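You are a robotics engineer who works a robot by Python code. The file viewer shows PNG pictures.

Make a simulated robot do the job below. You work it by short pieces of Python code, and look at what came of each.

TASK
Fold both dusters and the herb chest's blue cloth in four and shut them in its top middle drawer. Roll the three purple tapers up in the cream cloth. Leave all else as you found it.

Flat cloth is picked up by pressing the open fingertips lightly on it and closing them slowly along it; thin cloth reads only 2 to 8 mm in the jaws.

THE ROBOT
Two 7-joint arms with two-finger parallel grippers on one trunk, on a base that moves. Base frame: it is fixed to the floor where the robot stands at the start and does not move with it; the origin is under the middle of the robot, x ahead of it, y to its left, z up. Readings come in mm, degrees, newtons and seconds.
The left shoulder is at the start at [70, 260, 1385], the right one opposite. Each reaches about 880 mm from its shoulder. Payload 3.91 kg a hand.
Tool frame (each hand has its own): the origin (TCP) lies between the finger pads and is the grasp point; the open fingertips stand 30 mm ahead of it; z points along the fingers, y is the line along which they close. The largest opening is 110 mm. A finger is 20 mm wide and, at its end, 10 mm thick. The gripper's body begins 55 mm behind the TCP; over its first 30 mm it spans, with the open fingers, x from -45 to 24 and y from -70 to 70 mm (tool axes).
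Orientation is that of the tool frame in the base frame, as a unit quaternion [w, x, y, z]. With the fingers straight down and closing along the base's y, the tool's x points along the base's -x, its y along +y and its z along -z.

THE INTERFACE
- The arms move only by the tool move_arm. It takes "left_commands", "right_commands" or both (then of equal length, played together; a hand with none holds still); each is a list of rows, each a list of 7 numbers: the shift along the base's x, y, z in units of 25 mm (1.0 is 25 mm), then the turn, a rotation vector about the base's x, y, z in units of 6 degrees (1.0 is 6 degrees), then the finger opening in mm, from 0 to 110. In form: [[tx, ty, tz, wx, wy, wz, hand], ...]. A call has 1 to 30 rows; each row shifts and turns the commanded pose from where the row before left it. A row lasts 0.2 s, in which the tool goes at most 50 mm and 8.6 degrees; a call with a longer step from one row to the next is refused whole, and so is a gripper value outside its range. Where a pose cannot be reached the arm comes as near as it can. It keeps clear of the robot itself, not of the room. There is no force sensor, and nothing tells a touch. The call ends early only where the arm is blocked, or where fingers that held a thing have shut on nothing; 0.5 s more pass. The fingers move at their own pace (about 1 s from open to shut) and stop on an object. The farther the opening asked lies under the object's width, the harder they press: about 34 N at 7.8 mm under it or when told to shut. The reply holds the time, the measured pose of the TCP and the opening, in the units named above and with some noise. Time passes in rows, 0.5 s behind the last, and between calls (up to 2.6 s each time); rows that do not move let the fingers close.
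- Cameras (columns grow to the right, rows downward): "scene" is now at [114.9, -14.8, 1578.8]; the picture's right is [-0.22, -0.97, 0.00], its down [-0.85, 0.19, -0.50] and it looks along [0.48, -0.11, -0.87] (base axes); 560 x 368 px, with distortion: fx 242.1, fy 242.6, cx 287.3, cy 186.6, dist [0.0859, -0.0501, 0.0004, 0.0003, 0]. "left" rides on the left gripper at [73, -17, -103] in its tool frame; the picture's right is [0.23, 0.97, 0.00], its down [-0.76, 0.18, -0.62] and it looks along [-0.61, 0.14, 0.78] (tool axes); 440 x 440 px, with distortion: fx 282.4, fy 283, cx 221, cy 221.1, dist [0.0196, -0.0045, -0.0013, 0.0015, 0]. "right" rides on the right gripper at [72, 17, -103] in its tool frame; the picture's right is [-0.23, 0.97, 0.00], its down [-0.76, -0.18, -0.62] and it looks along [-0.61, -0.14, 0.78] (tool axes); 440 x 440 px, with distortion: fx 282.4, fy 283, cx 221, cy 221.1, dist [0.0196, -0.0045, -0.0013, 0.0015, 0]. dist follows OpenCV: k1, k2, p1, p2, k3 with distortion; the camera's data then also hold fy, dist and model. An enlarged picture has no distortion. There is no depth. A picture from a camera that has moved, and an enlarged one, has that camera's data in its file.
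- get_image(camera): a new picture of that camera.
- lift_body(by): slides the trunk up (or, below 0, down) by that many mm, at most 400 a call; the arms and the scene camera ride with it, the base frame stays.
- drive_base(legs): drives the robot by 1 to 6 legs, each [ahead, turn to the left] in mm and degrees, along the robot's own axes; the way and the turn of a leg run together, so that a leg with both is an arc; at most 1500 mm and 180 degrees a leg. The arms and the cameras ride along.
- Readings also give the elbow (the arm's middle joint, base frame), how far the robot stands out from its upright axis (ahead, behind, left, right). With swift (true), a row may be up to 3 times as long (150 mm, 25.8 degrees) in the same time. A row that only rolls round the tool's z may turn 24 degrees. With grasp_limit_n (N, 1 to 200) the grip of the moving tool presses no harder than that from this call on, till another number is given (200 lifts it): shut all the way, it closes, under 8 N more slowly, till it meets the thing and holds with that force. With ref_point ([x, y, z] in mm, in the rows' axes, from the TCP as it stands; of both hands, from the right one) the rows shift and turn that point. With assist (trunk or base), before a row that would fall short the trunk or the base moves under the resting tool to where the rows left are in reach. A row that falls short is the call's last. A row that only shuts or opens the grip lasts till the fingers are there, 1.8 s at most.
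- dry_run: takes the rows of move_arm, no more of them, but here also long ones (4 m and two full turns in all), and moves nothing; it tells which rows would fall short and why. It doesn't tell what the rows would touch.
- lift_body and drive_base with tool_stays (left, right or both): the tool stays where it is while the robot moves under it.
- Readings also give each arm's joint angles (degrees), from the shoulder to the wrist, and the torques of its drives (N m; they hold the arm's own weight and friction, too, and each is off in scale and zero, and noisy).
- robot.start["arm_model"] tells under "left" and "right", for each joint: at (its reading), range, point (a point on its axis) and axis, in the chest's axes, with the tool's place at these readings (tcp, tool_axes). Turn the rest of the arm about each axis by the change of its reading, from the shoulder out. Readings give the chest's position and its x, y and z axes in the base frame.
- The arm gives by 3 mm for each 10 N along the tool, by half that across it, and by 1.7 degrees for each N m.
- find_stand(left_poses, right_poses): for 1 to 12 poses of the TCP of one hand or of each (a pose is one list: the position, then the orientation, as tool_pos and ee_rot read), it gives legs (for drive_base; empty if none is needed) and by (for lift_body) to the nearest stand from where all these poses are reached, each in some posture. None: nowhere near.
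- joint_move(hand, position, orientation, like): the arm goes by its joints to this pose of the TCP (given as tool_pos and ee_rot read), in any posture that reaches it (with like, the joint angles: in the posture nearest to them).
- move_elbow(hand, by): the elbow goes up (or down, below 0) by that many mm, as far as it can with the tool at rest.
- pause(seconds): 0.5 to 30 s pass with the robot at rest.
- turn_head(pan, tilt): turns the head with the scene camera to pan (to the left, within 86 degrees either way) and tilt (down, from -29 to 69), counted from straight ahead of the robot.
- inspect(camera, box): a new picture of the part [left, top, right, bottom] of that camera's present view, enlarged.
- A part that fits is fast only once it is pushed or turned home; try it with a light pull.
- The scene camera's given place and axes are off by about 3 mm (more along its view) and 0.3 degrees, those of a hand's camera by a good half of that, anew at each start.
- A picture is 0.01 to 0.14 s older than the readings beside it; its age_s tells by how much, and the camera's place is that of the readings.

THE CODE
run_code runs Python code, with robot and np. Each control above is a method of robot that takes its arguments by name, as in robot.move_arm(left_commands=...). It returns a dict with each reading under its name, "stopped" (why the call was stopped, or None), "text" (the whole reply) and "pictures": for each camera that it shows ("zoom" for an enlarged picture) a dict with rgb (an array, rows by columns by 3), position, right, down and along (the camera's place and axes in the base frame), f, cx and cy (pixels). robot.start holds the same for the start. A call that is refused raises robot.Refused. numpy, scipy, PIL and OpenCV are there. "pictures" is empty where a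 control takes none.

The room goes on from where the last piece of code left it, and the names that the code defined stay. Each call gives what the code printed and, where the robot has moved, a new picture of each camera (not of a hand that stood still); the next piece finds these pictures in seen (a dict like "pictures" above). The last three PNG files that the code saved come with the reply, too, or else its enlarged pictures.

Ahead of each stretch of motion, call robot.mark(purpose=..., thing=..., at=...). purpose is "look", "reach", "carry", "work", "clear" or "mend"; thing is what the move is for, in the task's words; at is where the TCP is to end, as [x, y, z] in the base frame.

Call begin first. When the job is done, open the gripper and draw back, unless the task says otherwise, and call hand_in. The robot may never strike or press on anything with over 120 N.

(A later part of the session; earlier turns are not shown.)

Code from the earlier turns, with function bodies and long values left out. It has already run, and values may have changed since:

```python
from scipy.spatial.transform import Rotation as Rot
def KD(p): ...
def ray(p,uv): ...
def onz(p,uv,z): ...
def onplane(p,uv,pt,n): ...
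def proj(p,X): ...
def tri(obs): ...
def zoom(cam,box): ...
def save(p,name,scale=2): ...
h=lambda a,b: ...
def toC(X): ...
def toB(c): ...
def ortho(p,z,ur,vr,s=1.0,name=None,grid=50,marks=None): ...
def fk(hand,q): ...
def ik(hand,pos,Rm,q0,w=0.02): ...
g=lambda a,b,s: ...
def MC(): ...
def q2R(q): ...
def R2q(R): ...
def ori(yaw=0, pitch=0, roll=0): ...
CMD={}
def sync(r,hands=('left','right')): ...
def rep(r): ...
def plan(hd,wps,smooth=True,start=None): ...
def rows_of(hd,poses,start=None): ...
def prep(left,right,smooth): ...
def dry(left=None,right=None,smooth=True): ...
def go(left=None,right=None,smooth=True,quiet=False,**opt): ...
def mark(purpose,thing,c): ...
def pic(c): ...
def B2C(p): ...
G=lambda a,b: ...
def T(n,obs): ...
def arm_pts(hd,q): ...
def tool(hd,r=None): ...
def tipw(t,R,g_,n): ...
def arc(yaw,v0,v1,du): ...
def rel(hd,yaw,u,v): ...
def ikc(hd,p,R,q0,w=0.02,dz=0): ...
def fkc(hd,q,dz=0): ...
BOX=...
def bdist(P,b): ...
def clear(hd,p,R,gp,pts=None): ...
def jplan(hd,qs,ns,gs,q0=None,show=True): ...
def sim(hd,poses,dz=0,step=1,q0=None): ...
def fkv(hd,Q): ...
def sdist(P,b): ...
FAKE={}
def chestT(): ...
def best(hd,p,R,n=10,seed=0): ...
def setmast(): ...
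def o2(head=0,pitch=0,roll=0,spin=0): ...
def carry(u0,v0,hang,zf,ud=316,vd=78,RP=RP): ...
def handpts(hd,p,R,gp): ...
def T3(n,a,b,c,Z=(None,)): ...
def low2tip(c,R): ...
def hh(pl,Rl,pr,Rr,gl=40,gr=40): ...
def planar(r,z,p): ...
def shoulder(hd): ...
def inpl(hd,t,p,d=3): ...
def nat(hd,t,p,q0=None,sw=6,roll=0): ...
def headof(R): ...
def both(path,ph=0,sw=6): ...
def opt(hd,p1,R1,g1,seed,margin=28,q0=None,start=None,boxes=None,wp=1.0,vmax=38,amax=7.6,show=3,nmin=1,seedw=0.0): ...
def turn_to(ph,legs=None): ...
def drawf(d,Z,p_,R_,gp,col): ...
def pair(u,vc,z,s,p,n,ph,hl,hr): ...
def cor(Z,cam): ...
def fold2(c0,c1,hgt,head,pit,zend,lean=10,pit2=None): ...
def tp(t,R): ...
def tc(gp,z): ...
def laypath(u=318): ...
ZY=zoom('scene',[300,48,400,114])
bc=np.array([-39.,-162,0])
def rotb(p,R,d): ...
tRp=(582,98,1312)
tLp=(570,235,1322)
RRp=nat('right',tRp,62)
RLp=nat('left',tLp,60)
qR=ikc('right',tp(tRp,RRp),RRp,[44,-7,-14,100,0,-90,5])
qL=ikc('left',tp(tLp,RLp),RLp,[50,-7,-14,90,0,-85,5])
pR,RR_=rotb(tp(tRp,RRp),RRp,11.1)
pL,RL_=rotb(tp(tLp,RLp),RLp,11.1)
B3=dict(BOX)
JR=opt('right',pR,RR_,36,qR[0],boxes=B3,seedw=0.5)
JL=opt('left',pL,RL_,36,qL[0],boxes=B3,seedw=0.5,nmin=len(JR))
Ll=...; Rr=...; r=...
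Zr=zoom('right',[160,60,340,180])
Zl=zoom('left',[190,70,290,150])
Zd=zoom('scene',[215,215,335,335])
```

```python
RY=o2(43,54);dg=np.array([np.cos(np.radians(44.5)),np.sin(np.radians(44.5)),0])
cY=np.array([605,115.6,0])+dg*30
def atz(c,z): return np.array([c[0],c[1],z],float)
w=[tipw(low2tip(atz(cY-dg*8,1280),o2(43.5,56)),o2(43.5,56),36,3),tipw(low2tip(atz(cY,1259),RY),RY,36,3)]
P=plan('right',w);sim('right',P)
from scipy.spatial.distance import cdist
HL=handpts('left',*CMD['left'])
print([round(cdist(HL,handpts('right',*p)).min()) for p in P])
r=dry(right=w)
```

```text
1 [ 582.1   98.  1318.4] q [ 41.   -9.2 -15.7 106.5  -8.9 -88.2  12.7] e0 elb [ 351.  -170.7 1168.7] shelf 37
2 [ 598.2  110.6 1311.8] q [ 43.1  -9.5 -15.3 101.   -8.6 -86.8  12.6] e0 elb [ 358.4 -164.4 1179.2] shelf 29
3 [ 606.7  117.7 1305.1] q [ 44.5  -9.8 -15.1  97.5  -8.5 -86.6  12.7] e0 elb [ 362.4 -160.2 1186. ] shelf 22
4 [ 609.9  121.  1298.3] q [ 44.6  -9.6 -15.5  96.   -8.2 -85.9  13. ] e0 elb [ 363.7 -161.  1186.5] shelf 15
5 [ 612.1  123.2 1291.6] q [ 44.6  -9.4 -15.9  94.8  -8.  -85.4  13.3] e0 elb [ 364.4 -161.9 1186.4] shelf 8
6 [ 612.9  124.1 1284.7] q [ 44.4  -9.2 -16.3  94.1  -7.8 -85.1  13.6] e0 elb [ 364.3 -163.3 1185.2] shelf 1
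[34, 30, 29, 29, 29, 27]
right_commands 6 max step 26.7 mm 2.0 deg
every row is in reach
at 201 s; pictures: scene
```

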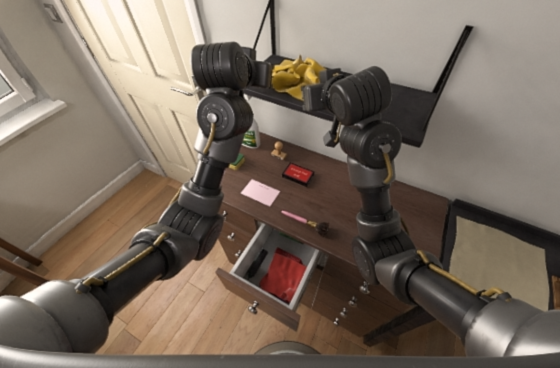

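```python
go(right=w)
Zr=zoom('right',[120,90,320,250]);save(Zr,'zr.png',2)
Zl=zoom('left',[0,0,160,160]);save(Zl,'zl.png',2)
```

```text
t 202.9 stopped None base [-84.5, -140.0, 8.6] chest z 1429.9
left [ 542.9  229.8 1337.8] err [-0.2 -1.8  0.6] rot err 0.2 gap 35.3 elbow [ 191.5  180.  1194. ]
    q [46.4, -8.2, -21.8, 100.7, 22.3, -87.4, -10.0] tau [19.51, -4.78, 0.89, 5.53, -0.2, 0.75, 0.0]
right [ 613.2  122.4 1287.2] err [ 0.2 -1.7  2.5] rot err 0.2 gap 34.4 elbow [ 364.9 -163.1 1186. ]
    q [44.6, -9.4, -16.0, 94.1, -7.7, -85.2, 13.2] tau [18.57, -4.62, 0.15, 4.09, -0.01, 0.12, -0.06]
at 203 s; pictures: scene, right, zr.png, zl.png
```

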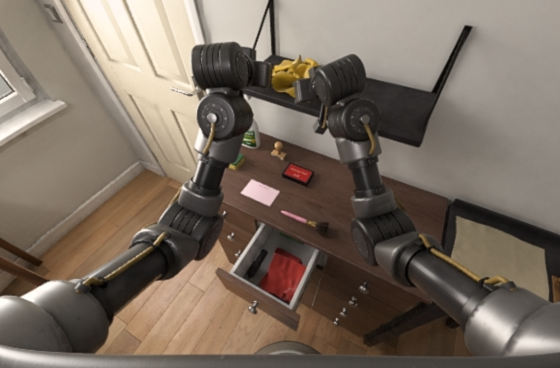

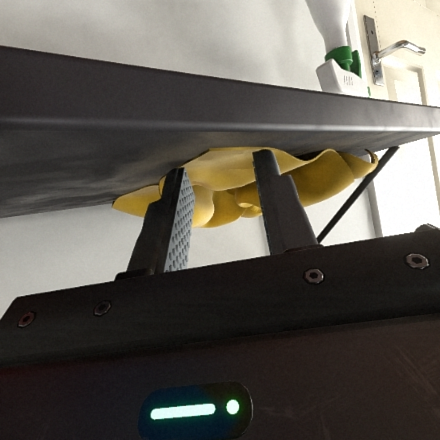

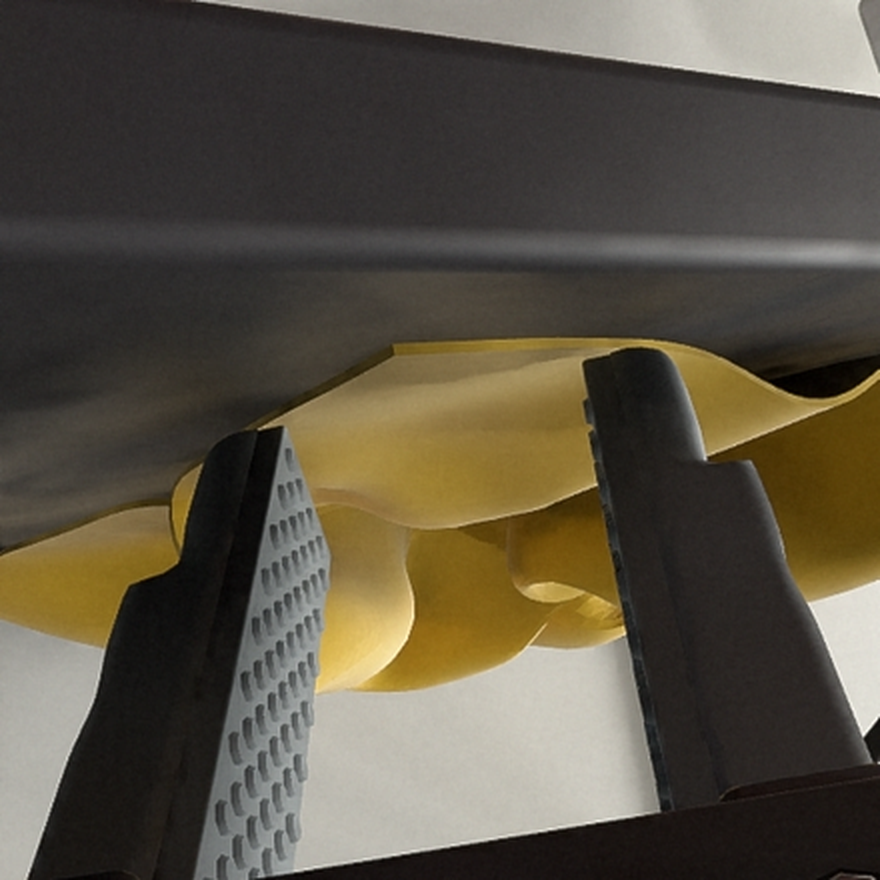

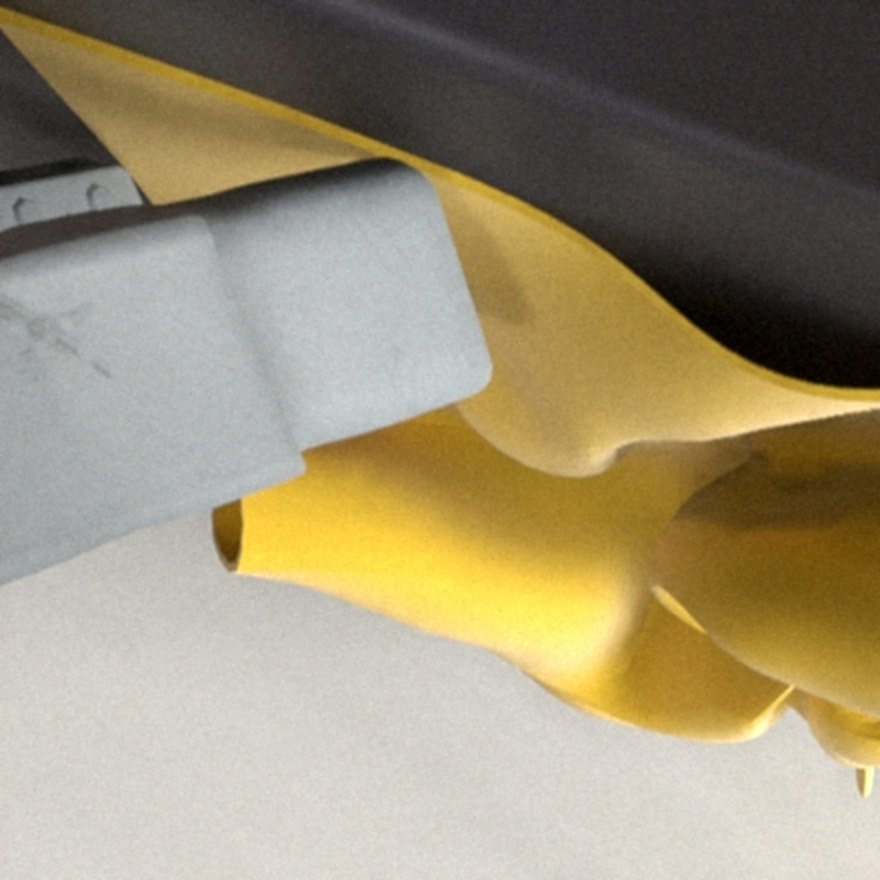

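```python
p0=CMD['right'][0].copy()
go(right=[(p0+[0,0,-0.8],RY,18,3),(p0+[0,0,-0.8],RY,0,3)],smooth=False)
Zr=zoom('right',[120,90,320,250]);save(Zr,'zr.png',2)
Zl=zoom('left',[0,0,160,160]);save(Zl,'zl.png',2)
```

```text
t 205.9 stopped None base [-84.5, -140.0, 8.6] chest z 1429.8
left [ 542.9  229.9 1337.8] err [-0.3 -1.7  0.6] rot err 0.2 gap 35.3 elbow [ 191.5  180.  1194. ]
    q [46.4, -8.2, -21.8, 100.7, 22.3, -87.4, -10.0] tau [20.02, -4.81, 1.09, 5.53, -0.25, 0.76, -0.04]
right [ 613.   122.3 1287. ] err [ 0.  -1.8  3.1] rot err 0.4 gap 1.9 elbow [ 365.6 -164.9 1185. ]
    q [44.5, -9.1, -16.4, 94.3, -7.5, -85.0, 13.4] tau [17.56, -3.42, 0.2, 3.61, 0.1, -0.1, -0.04]
at 206 s; pictures: scene, right, zr.png, zl.png
```

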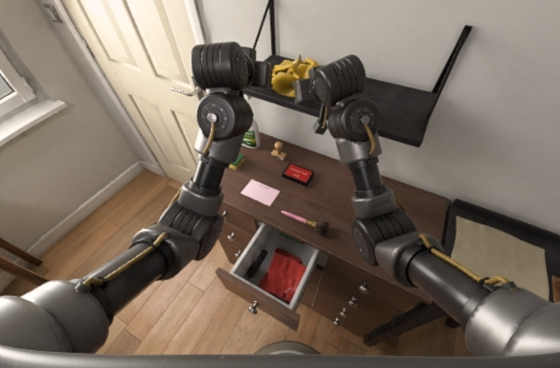

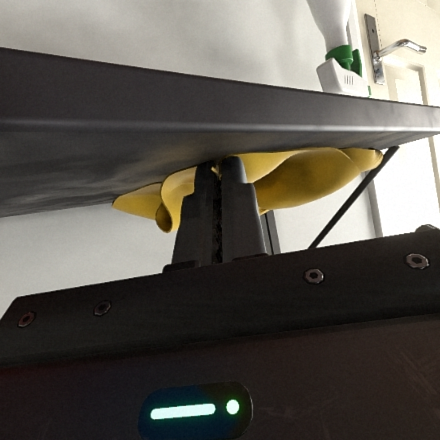

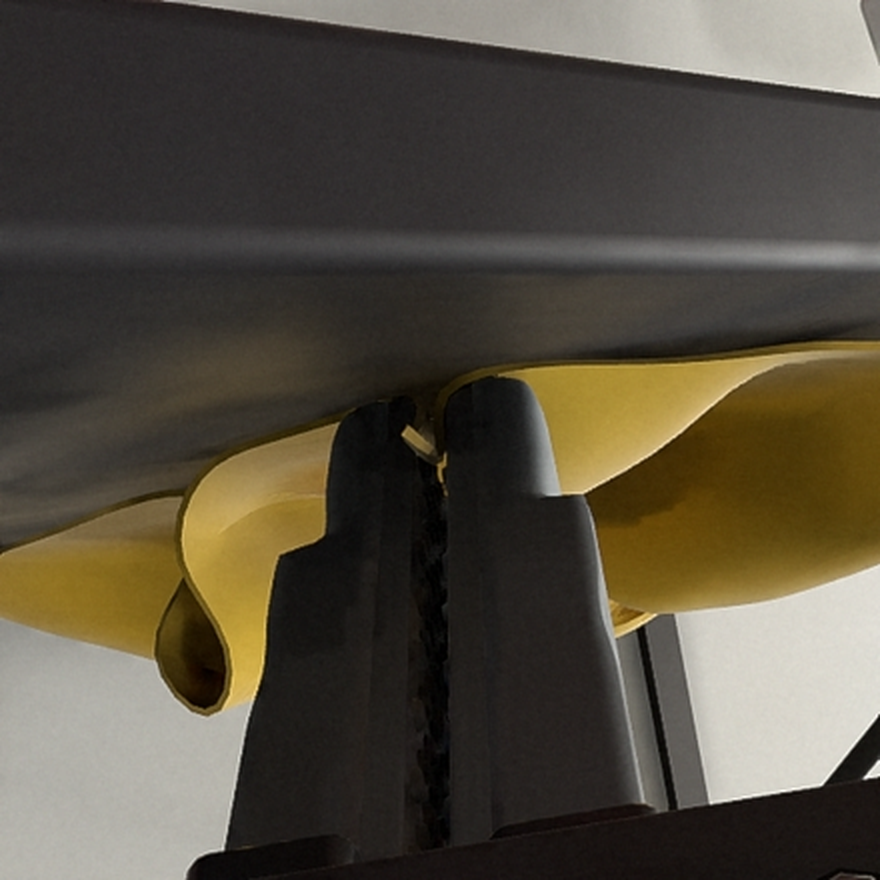

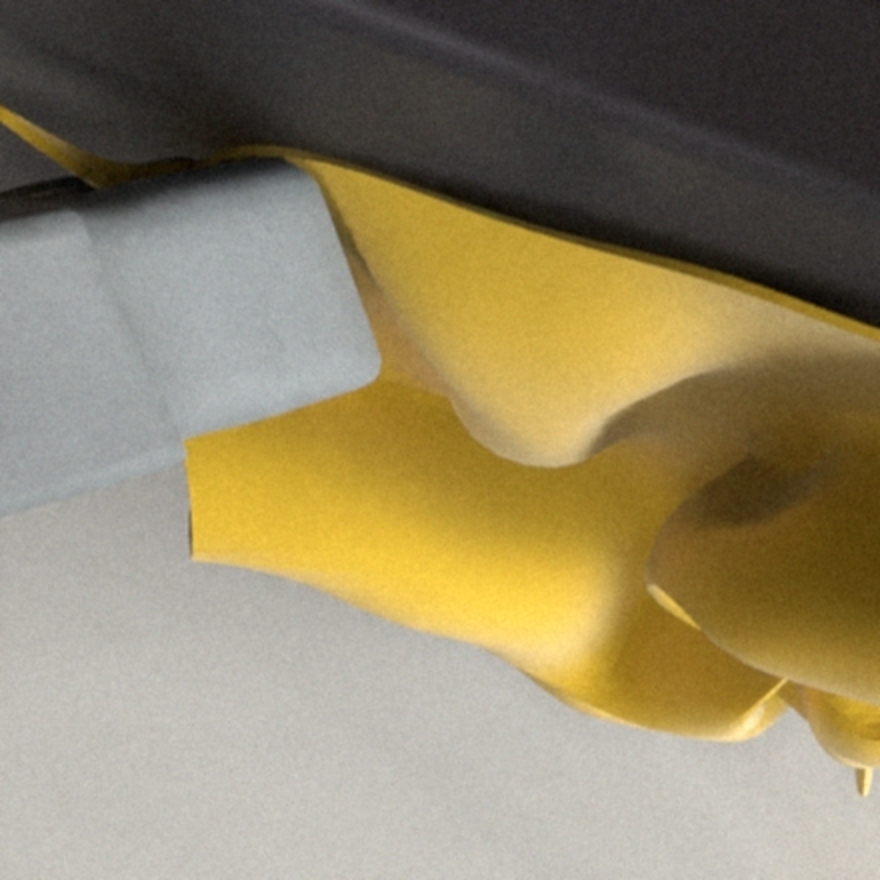

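```python
tA=(630,105,1300);tB=(634,5,1305)
RA=nat('right',tA,58);RB=nat('right',tB,58)
w=[tipw((633,135,1282),o2(43,55),0,2),tipw(tA,RA,0,2),tipw(tB,RB,0,5)]
print(headof(RA),headof(RB))
mark('work','yellow duster',w[-1][0])
sim('right',plan('right',w),step=2)
r=dry(right=w)
if 'every' in r['text']:
    go(right=w)
    Ll=pic('left');save(Ll,'l.png',2)
    Zs=zoom('scene',[230,40,350,120]);save(Zs,'zs.png',2)
    Rr=pic('right');save(Rr,'r.png',2)
```

```text
41.15580928524768 34.1272345577319
1 [ 614.6  122.4 1291.4] q [ 45.   -9.3 -15.9  94.1  -7.7 -85.2  13.1] e0 elb [ 365.5 -163.  1188. ] shelf 8
3 [ 612.9  106.2 1309. ] q [ 44.6  -8.6 -15.2  98.3  -7.7 -87.   13. ] e0 elb [ 367.2 -167.6 1185.9] shelf 26
5 [ 610.9   71.1 1317.7] q [ 42.6  -6.7 -13.9 105.   -7.6 -90.   13. ] e0 elb [ 367.  -182.7 1174.7] shelf 35
7 [ 611.3   33.4 1320.1] q [ 40.8  -5.  -11.8 110.6  -7.4 -93.7  12.4] e0 elb [ 366.9 -197.1 1165.3] shelf 38
9 [ 612.9   -9.3 1320.9] q [ 38.8  -3.7  -8.1 116.1  -7.  -97.1  10.1] e0 elb [ 363.6 -210.1 1155.2] shelf 39
right_commands 9 max step 22.1 mm 1.8 deg
every row is in reach
t 209.0 stopped None base [-84.5, -140.0, 8.6] chest z 1429.8
left [ 543.9  230.4 1337.2] err [ 0.7 -1.2  0. ] rot err 0.2 gap 35.3 elbow [ 191.5  180.  1194. ]
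    q [46.5, -8.2, -21.8, 100.7, 22.3, -87.4, -10.0] tau [19.96, -4.59, 0.99, 5.59, -0.24, 0.74, -0.03]
right [ 612.8   -9.3 1321.6] err [-0.1 -0.   0.7] rot err 0.3 gap 1.9 elbow [ 364.3 -209.9 1155. ]
    q [38.8, -3.7, -8.2, 116.4, -7.1, -97.4, 10.0] tau [19.16, -1.8, -0.16, 3.9, 0.04, 0.92, 0.02]
at 210 s; pictures: scene, right, l.png, zs.png, r.png
```

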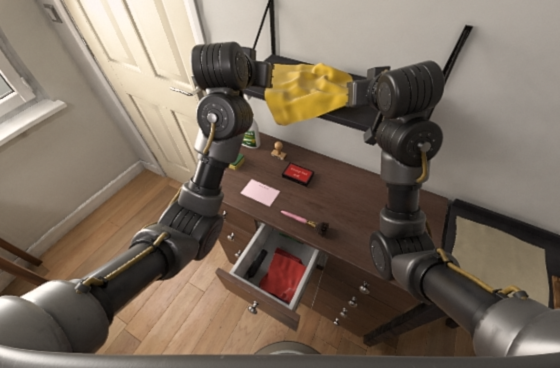

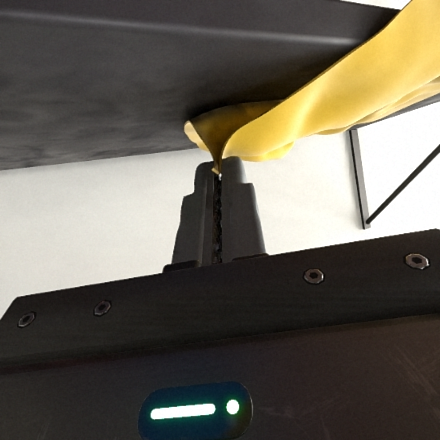

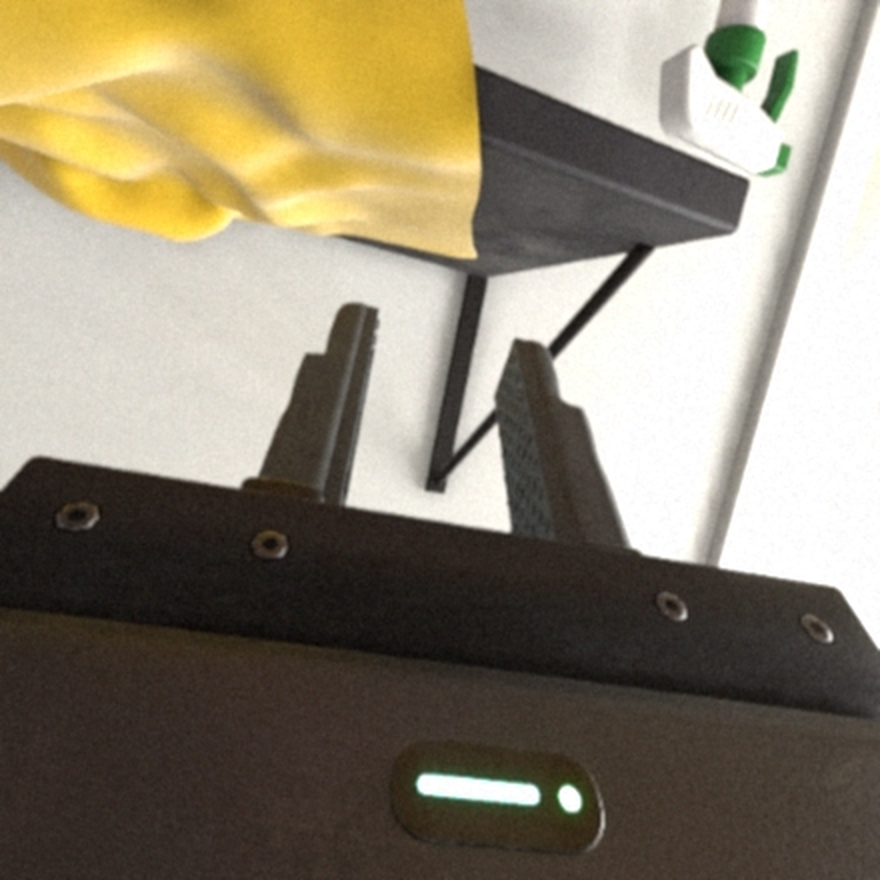

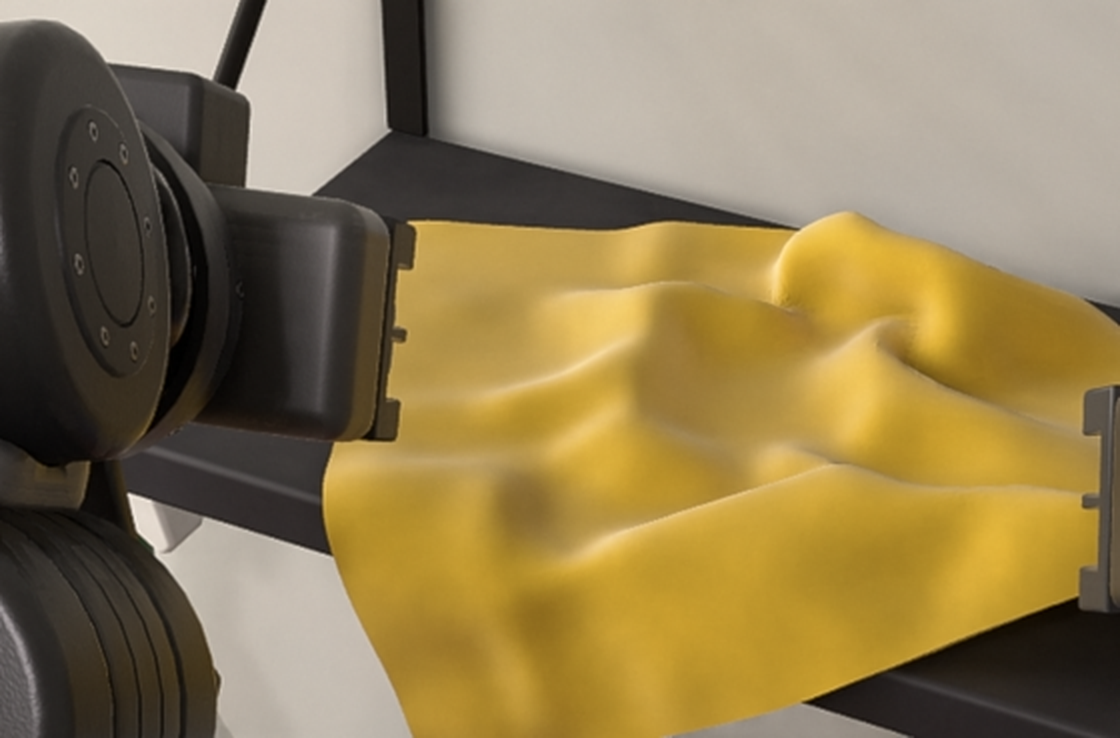

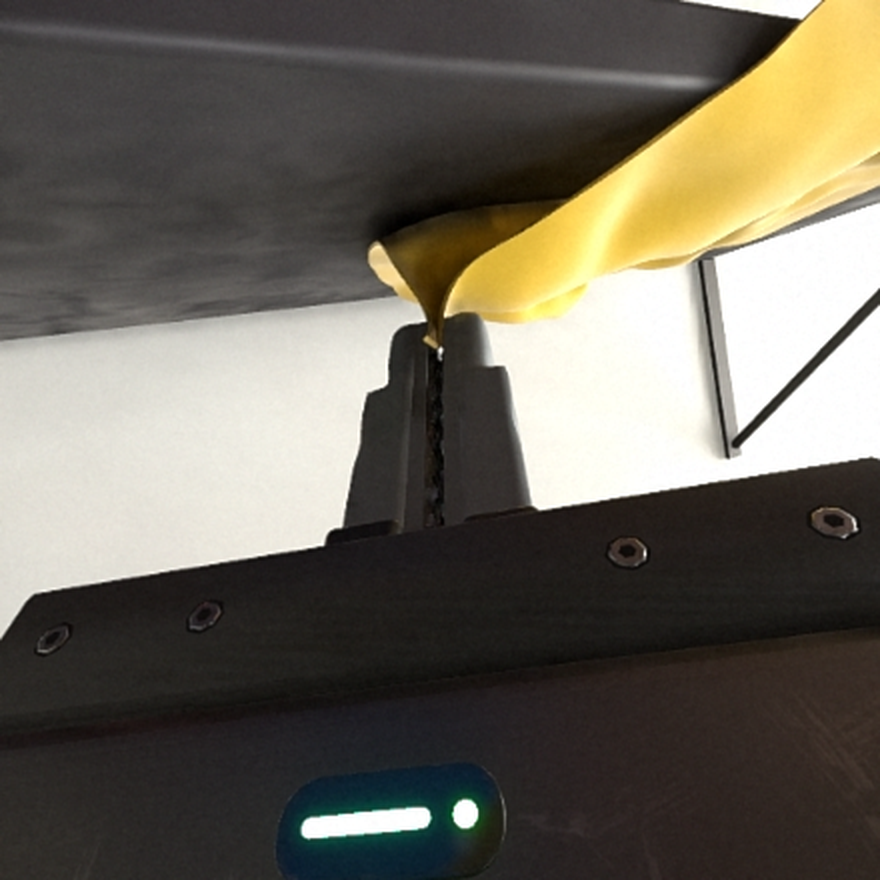

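```python
Zs=zoom('scene',[245,50,385,142]);save(Zs,'zs.png',2)
Zs2=zoom('scene',[255,85,315,135]);save(Zs2,'zs2.png',2)
ortho(Zs,1262,(470,830),(-40,320),2.4,'o.png',grid=50)
```

```text
at 210 s; pictures: zs.png, zs2.png, o.png
```

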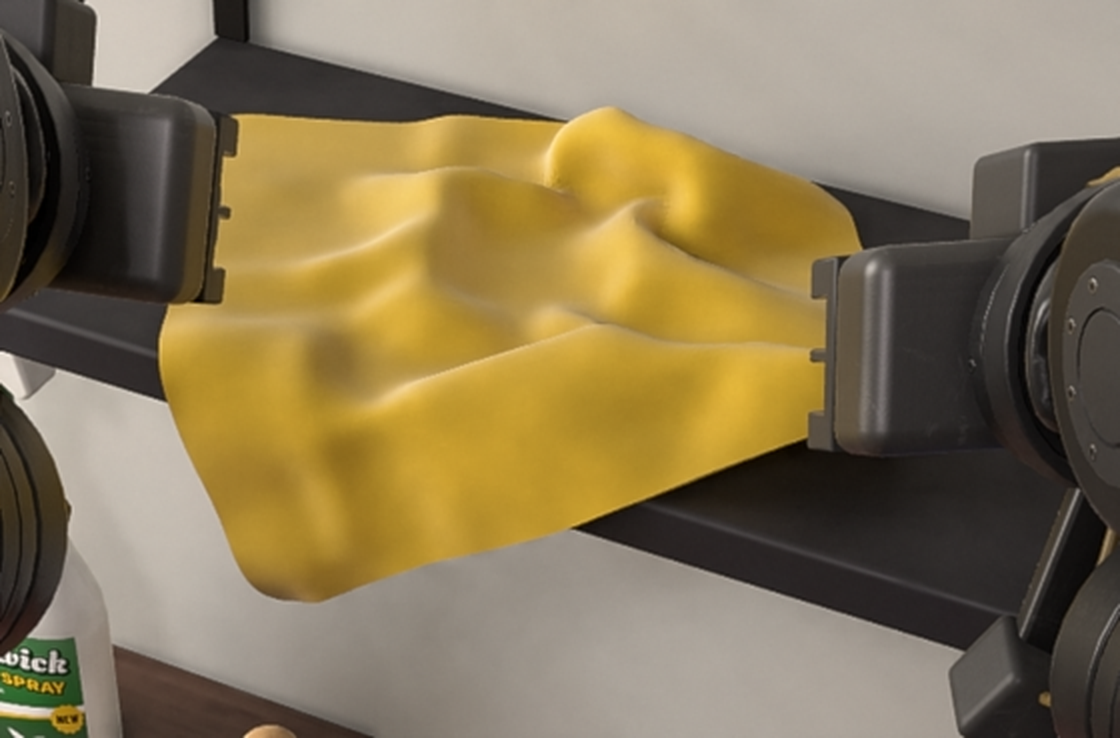

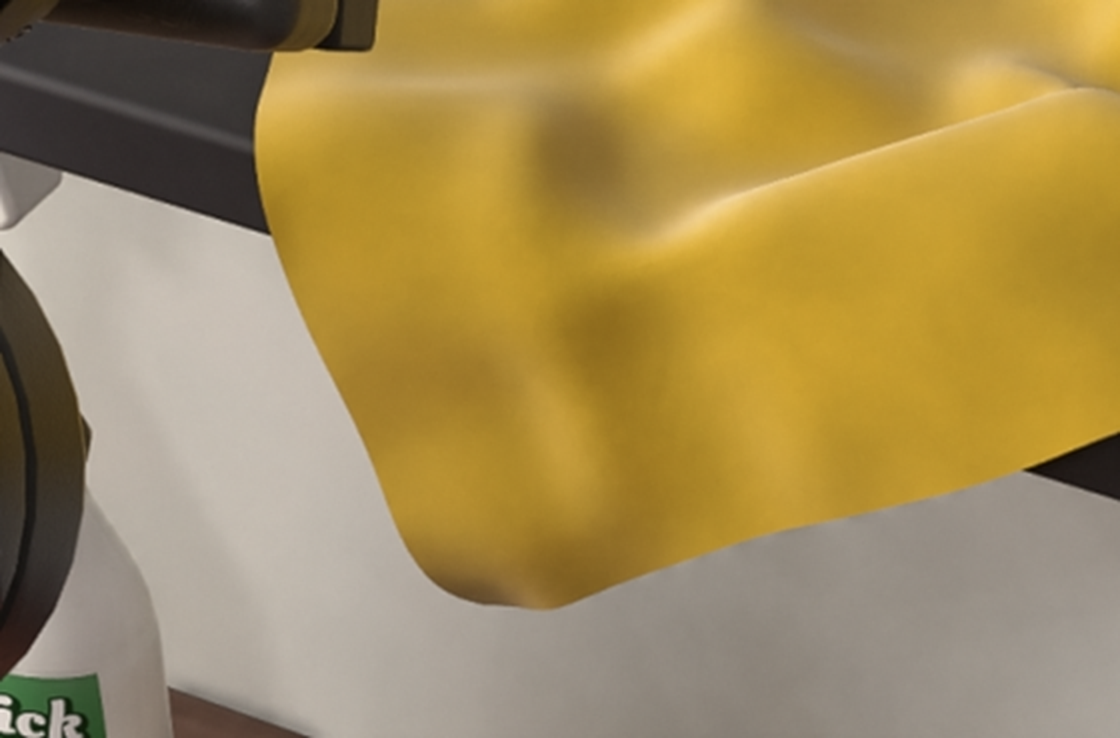

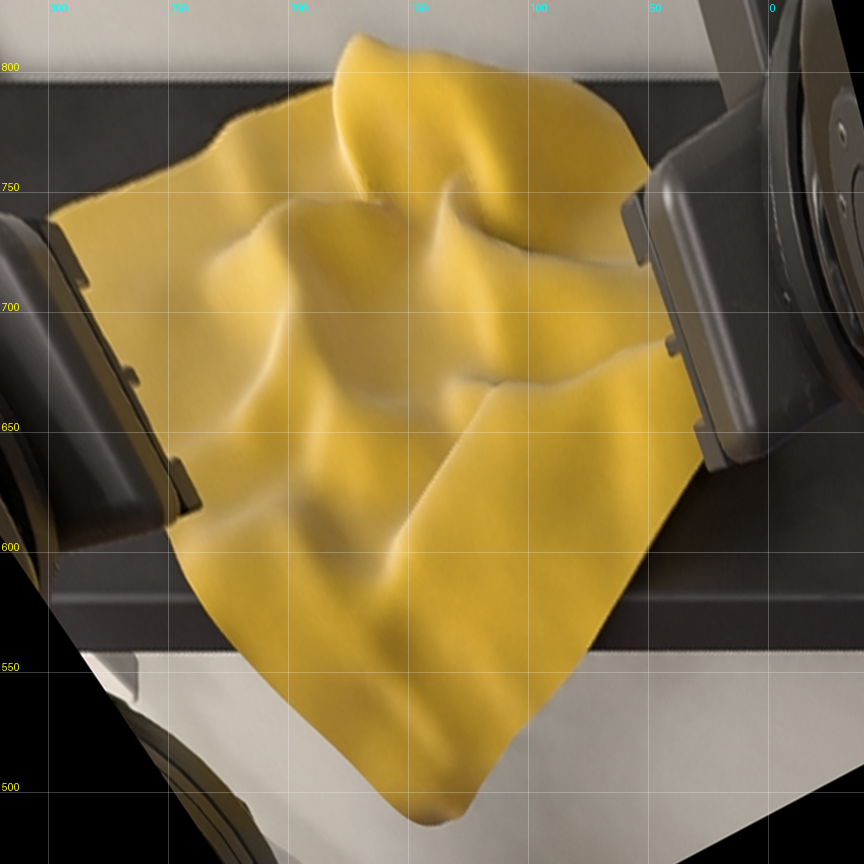

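```python
def rayC(p,uv):
    o,d=ray(p,uv);return toC(o),MC().T@d
def onu(p,uv,u):
    o,d=rayC(p,uv);return o+d*(u-o[0])/d[0]
for u in (530,550,570,590): print(u,onu(Zs2,h(500,606),u))
def curve_tri(pa,A,pb,Bp):
    # for each px in A find the best match on polyline Bp
    Bp=np.array(Bp,float);t=np.linspace(0,len(Bp)-1,200);BB=np.stack([np.interp(t,range(len(Bp)),Bp[:,i]) for i in range(2)],1)
    for a in A:
        res=[tri([(pa,h(*a)),(pb,h(*b))]) for b in BB];k=int(np.argmin([x[1][0] for x in res]));print(a,toC(res[k][0]),res[k][1],BB[k].round())
curve_tri(cor(Ll,'left'),[(466,5),(476,70),(483,140)],Zs2,[(272,55),(255,130),(272,235),(320,350),(370,460),(415,560),(470,602)])
curve_tri(cor(Rr,'right'),[(820,4),(760,55),(680,118)],Zs,[(320,600),(440,560),(570,527),(700,478),(808,440)])
```

```text
530 [ 530.   159.3 1223. ]
550 [ 550.   170.7 1204.9]
570 [ 570.   182.2 1186.9]
590 [ 590.   193.6 1168.8]
(466, 5) [ 575.3  226.8 1237.8] [0.1, 0.1] [298. 296.]
(476, 70) [ 577.8  233.3 1249.3] [0.1, 0.1] [270. 224.]
(483, 140) [ 593.2  244.6 1258.6] [0.0, 0.0] [257. 121.]
(820, 4) [ 576.8   83.3 1247.8] [0.1, 0.1] [566. 528.]
(760, 55) [ 582.    68.4 1256.6] [0.0, 0.0] [618. 509.]
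(680, 118) [ 590.4   51.  1266.3] [0.0, 0.0] [684. 484.]
at 210 s; pictures: none, as the robot has not moved
```

```python
tG=(528,180,1188)
RG=nat('left',tG,108,q0=np.array([20,0,-10,110,0,-20,0.]));print(headof(RG),best('left',tp(tG,RG),RG,n=4))
w=[tipw((535,222,1300),o2(12,72),46,3),tipw((518,198,1240),o2(10,92),60,3),tipw(tG,RG,70,3)]
P=plan('left',w);sim('left',P)
print([round(hh(p[0],p[1],*CMD['right'][:2])) for p in P])
r=dry(left=w)
```

```text
3.6307783206828255 (np.False_, np.float64(-32.113833676801136), array([ 25.6,  14.6, -54.8,  91.5,  31.1,  -1. ,  22.9]))
1 [ 529.   227.2 1331.9] q [ 42.2  -8.  -21.5 105.8  21.8 -84.1 -11.1] e0 elb [ 175.   173.5 1172.7] shelf 61
2 [ 516.8  222.  1321.9] q [ 37.3  -8.8 -20.4 109.7  20.3 -79.4 -12.5] e0 elb [ 156.6  158.7 1151.2] shelf 61
3 [ 507.1  216.1 1309.3] q [ 31.8 -10.9 -17.7 112.5  15.8 -73.5 -13.3] e0 elb [ 137.   134.4 1131.1] shelf 61
4 [ 498.6  208.6 1289.9] q [ 24.9 -11.  -15.4 114.2   5.7 -62.2  -7.7] e0 elb [ 103.8  117.1 1106.8] shelf 60
5 [ 491.5  200.1 1263.8] q [ 18.7  -9.2 -16.1 113.6   1.9 -48.7  -4.5] e0 elb [  67.1  110.9 1086.7] shelf 63
6 [ 488.5  192.8 1239. ] q [ 14.1  -7.7 -16.9 110.5   0.4 -34.2  -3.3] e0 elb [  38.7  106.3 1074.6] shelf 65
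7 [ 489.4  187.1 1217.8] q [ 12.1  -5.9 -17.1 106.1  -2.4 -22.1  -0.6] e0 elb [  22.2  111.  1068.9] shelf 67
8 [ 492.8  182.2 1197.7] q [ 11.3  -4.6 -17.3 100.2  -4.4  -9.8   0.9] e0 elb [  14.4  115.9 1066.6] shelf 70
9 [ 499.5  178.2 1178.7] q [ 12.   -3.9 -17.5  92.9  -6.    2.6   1.6] e0 elb [  16.1  121.9 1067.4] shelf 74
[127, 128, 130, 130, 134, 145, 158, 174, 180]
left_commands 9 max step 28.4 mm 6.7 deg
every row is in reach
at 210 s; pictures: scene
```

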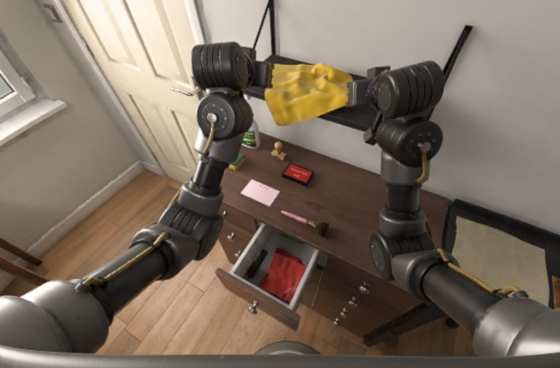

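```python
mark('reach','yellow duster',tp((590,183,1200),RG))
go(left=w)
Ll=pic('left');save(Ll,'l.png',2)
Zs2=zoom('scene',[255,85,315,135]);save(Zs2,'zs2.png',2)
```

```text
t 212.7 stopped None base [-84.5, -140.0, 8.6] chest z 1430.2
left [ 500.   176.8 1179.1] err [ 0.5 -1.4  0.4] rot err 0.4 gap 70.4 elbow [  12.4  158.9 1071. ]
    q [14.6, 2.1, -27.7, 93.0, 4.8, 2.1, 7.8] tau [13.32, -3.72, 1.3, 8.58, 0.12, 0.78, 0.01]
right [ 612.7  -10.  1322. ] err [-0.3 -0.7  1.1] rot err 0.2 gap 1.9 elbow [ 364.3 -209.9 1155. ]
    q [38.8, -3.7, -8.1, 116.4, -7.1, -97.3, 9.9] tau [18.83, -2.28, 0.17, 4.37, 0.1, 0.94, 0.0]
at 213 s; pictures: scene, left, l.png, zs2.png
```

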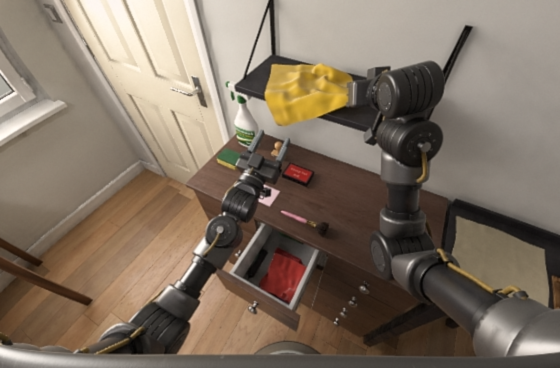

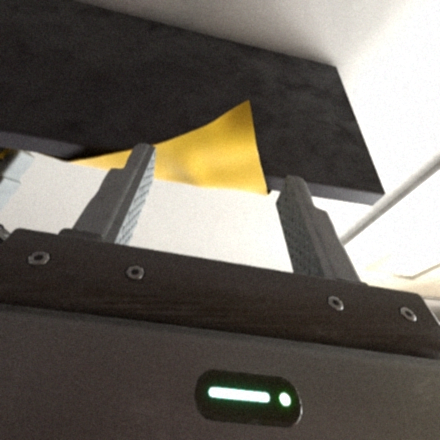

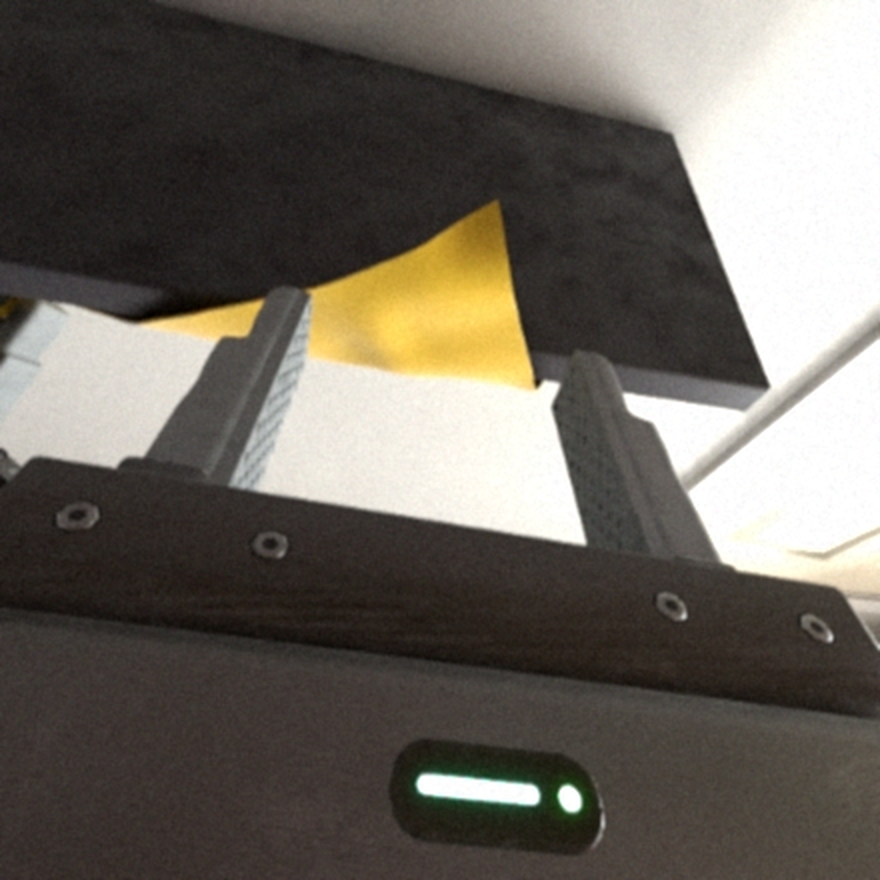

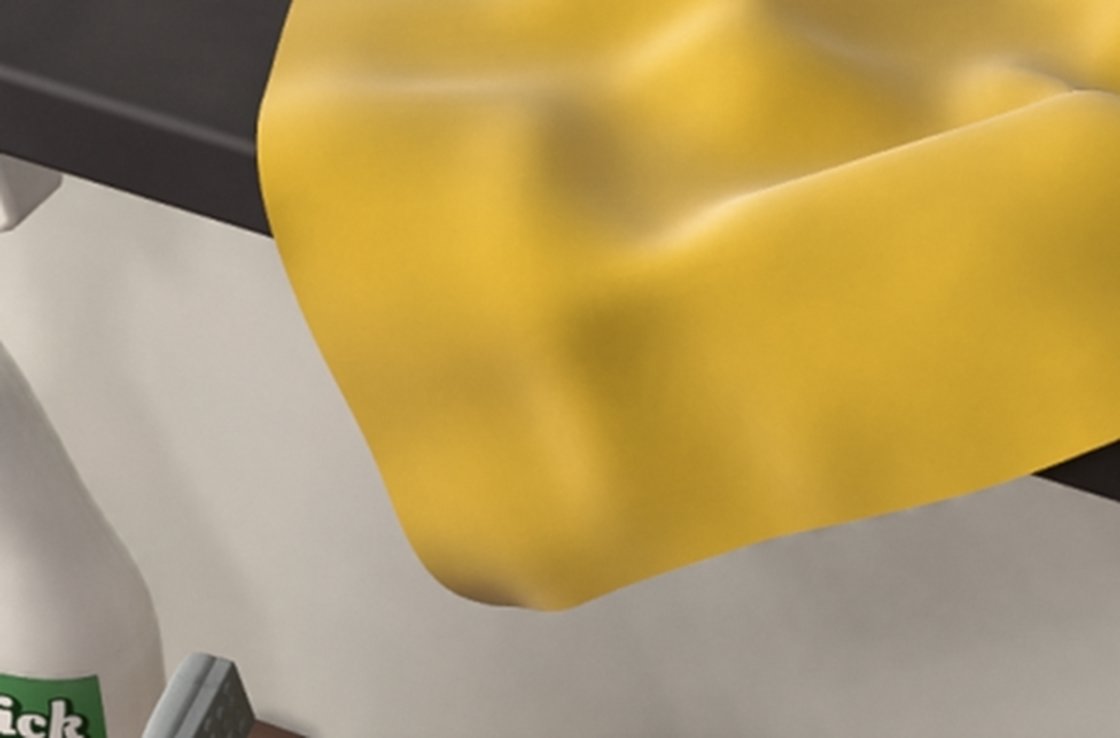

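```python
Lc=cor(Ll,'left')
print('left edge');curve_tri(Lc,[(533,380),(524,335),(513,290),(505,250),(501,220)],Zs2,[(258,130),(274,237),(320,350),(372,460),(415,550),(440,582),(480,603)])
print('front edge');curve_tri(Lc,[(200,312),(330,282),(380,263),(420,246),(460,222)],Zs2,[(1030,474),(900,510),(780,537),(660,577),(600,598),(560,610)])
for u in (575,585,595,605): print(u,onu(Lc,h(498,200),u))
Zl=zoom('left',[170,80,290,200]);save(Zl,'zl.png',2)
```

```text
left edge
(533, 380) [ 574.3  227.6 1243. ] [0.1, 0.1] [289. 274.]
(524, 335) [ 572.1  214.4 1217.4] [0.0, 0.0] [352. 419.]
(513, 290) [ 571.   203.5 1197.4] [0.0, 0.0] [404. 526.]
(505, 250) [ 573.4  196.8 1184.9] [0.0, 0.0] [443. 583.]
(501, 220) [ 578.8  193.8 1178.7] [0.0, 0.0] [470. 598.]
front edge
(200, 312) [ 575.2  100.3 1235.4] [0.0, 0.0] [916. 506.]
(330, 282) [ 571.5  144.6 1208. ] [0.0, 0.0] [679. 571.]
(380, 263) [ 571.5  159.6 1196.9] [0.0, 0.0] [608. 595.]
(420, 246) [ 572.7  170.6 1188.6] [0.1, 0.1] [560. 610.]
(460, 222) [ 580.3  178.5 1181.6] [3.6, 3.6] [560. 610.]
575 [ 575.   190.  1170.2]
585 [ 585.   192.4 1176.4]
595 [ 595.   194.9 1182.7]
605 [ 605.   197.3 1188.9]
at 213 s; pictures: zl.png
```

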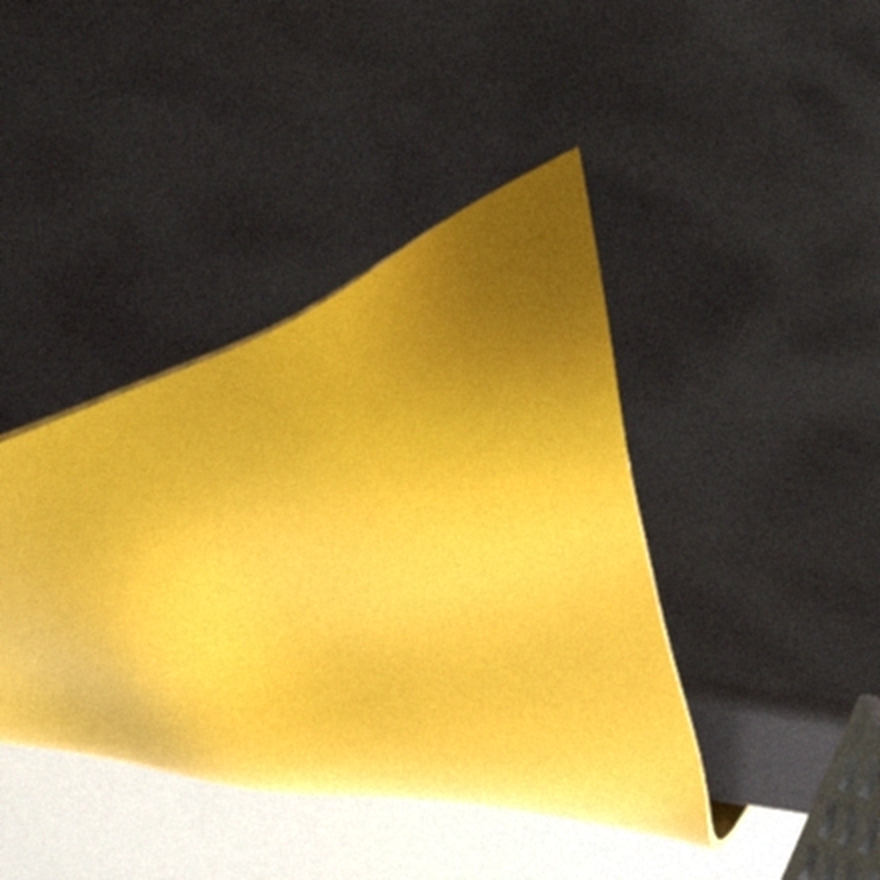

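```python
RG2=o2(3,115)
w=[tipw((560,181,1188),o2(3,113),86,3),tipw((590,183,1202),RG2,86,3)]
sim('left',plan('left',w),step=2)
r=dry(left=w)
if 'every' in r['text']:
    go(left=w,quiet=True)
    Ll=pic('left');save(Ll,'l0.png',2)
    Zs2=zoom('scene',[245,90,315,150]);save(Zs2,'zs2.png',2)
```

```text
1 [ 510.8  178.6 1177. ] q [ 16.2   1.3 -27.7  88.9   4.8   6.4   8. ] e0 elb [  23.8  159.5 1074.4] shelf 66
3 [ 532.4  179.6 1176.3] q [ 19.6  -0.5 -27.6  81.3   4.8  13.5   8.4] e0 elb [  47.6  158.3 1083.2] shelf 51
5 [ 553.   180.8 1182.9] q [ 22.8  -2.2 -27.4  76.3   4.9  16.2   8.5] e0 elb [  69.7  157.7 1093. ] shelf 35
6 [ 562.8  181.6 1189.3] q [ 24.5  -3.  -27.2  74.2   4.9  17.1   8.6] e0 elb [  80.5  157.7 1098.5] shelf 27
left_commands 6 max step 11.8 mm 1.7 deg
every row is in reach
at 214 s; pictures: scene, left, l0.png, zs2.png
```

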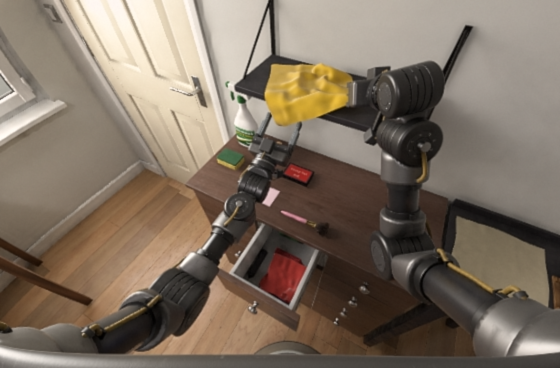

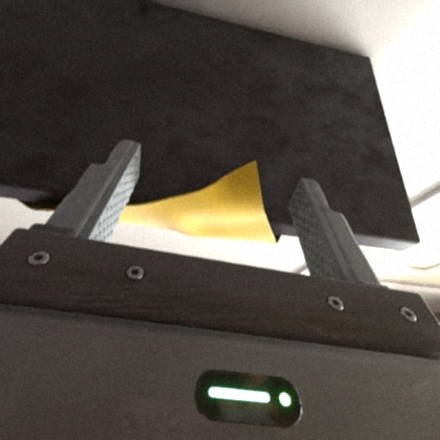

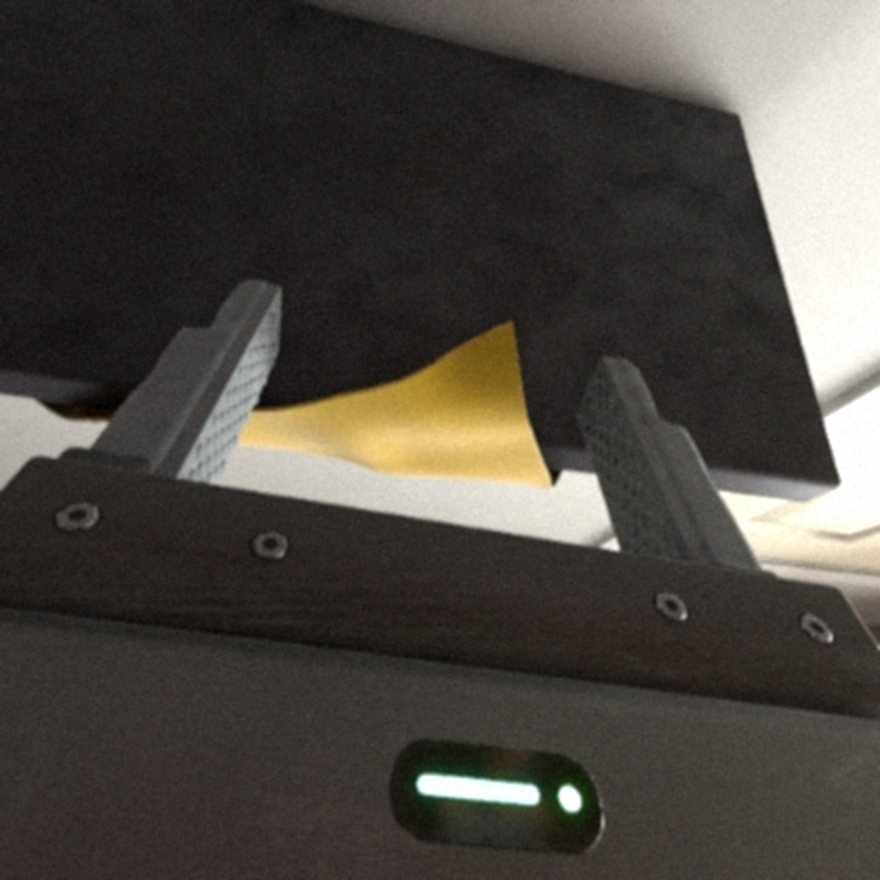

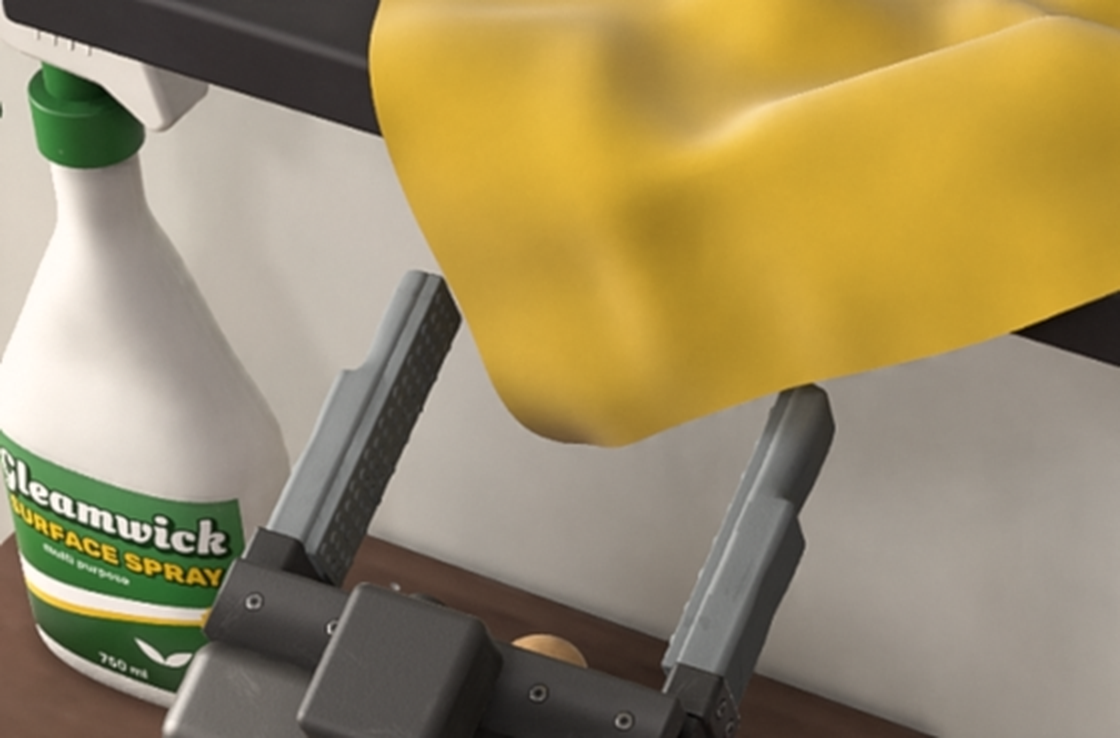

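```python
go(left=[tipw((591,184,1204),RG2,40,2),tipw((591,184,1205),RG2,0,3)],smooth=False)
Zl=zoom('left',[140,90,320,270]);save(Zl,'zl.png',2)
Zs2=zoom('scene',[245,90,315,150]);save(Zs2,'zs2.png',2)
```

```text
t 216.6 stopped None base [-84.5, -140.0, 8.6] chest z 1430.2
left [ 564.6  180.9 1191.8] err [ 0.8 -1.6 -0.5] rot err 0.1 gap 2.2 elbow [  82.   156.7 1099. ]
    q [24.6, -3.2, -27.1, 74.4, 4.8, 16.8, 8.5] tau [16.74, -5.32, 1.14, 8.35, 0.32, 0.77, -0.02]
right [ 613.    -9.8 1321.7] err [ 0.1 -0.6  0.8] rot err 0.3 gap 1.9 elbow [ 364.3 -209.9 1155. ]
    q [38.8, -3.7, -8.1, 116.4, -7.0, -97.3, 9.9] tau [18.91, -2.4, 0.24, 4.43, 0.11, 0.95, -0.02]
at 217 s; pictures: scene, left, zl.png, zs2.png
```

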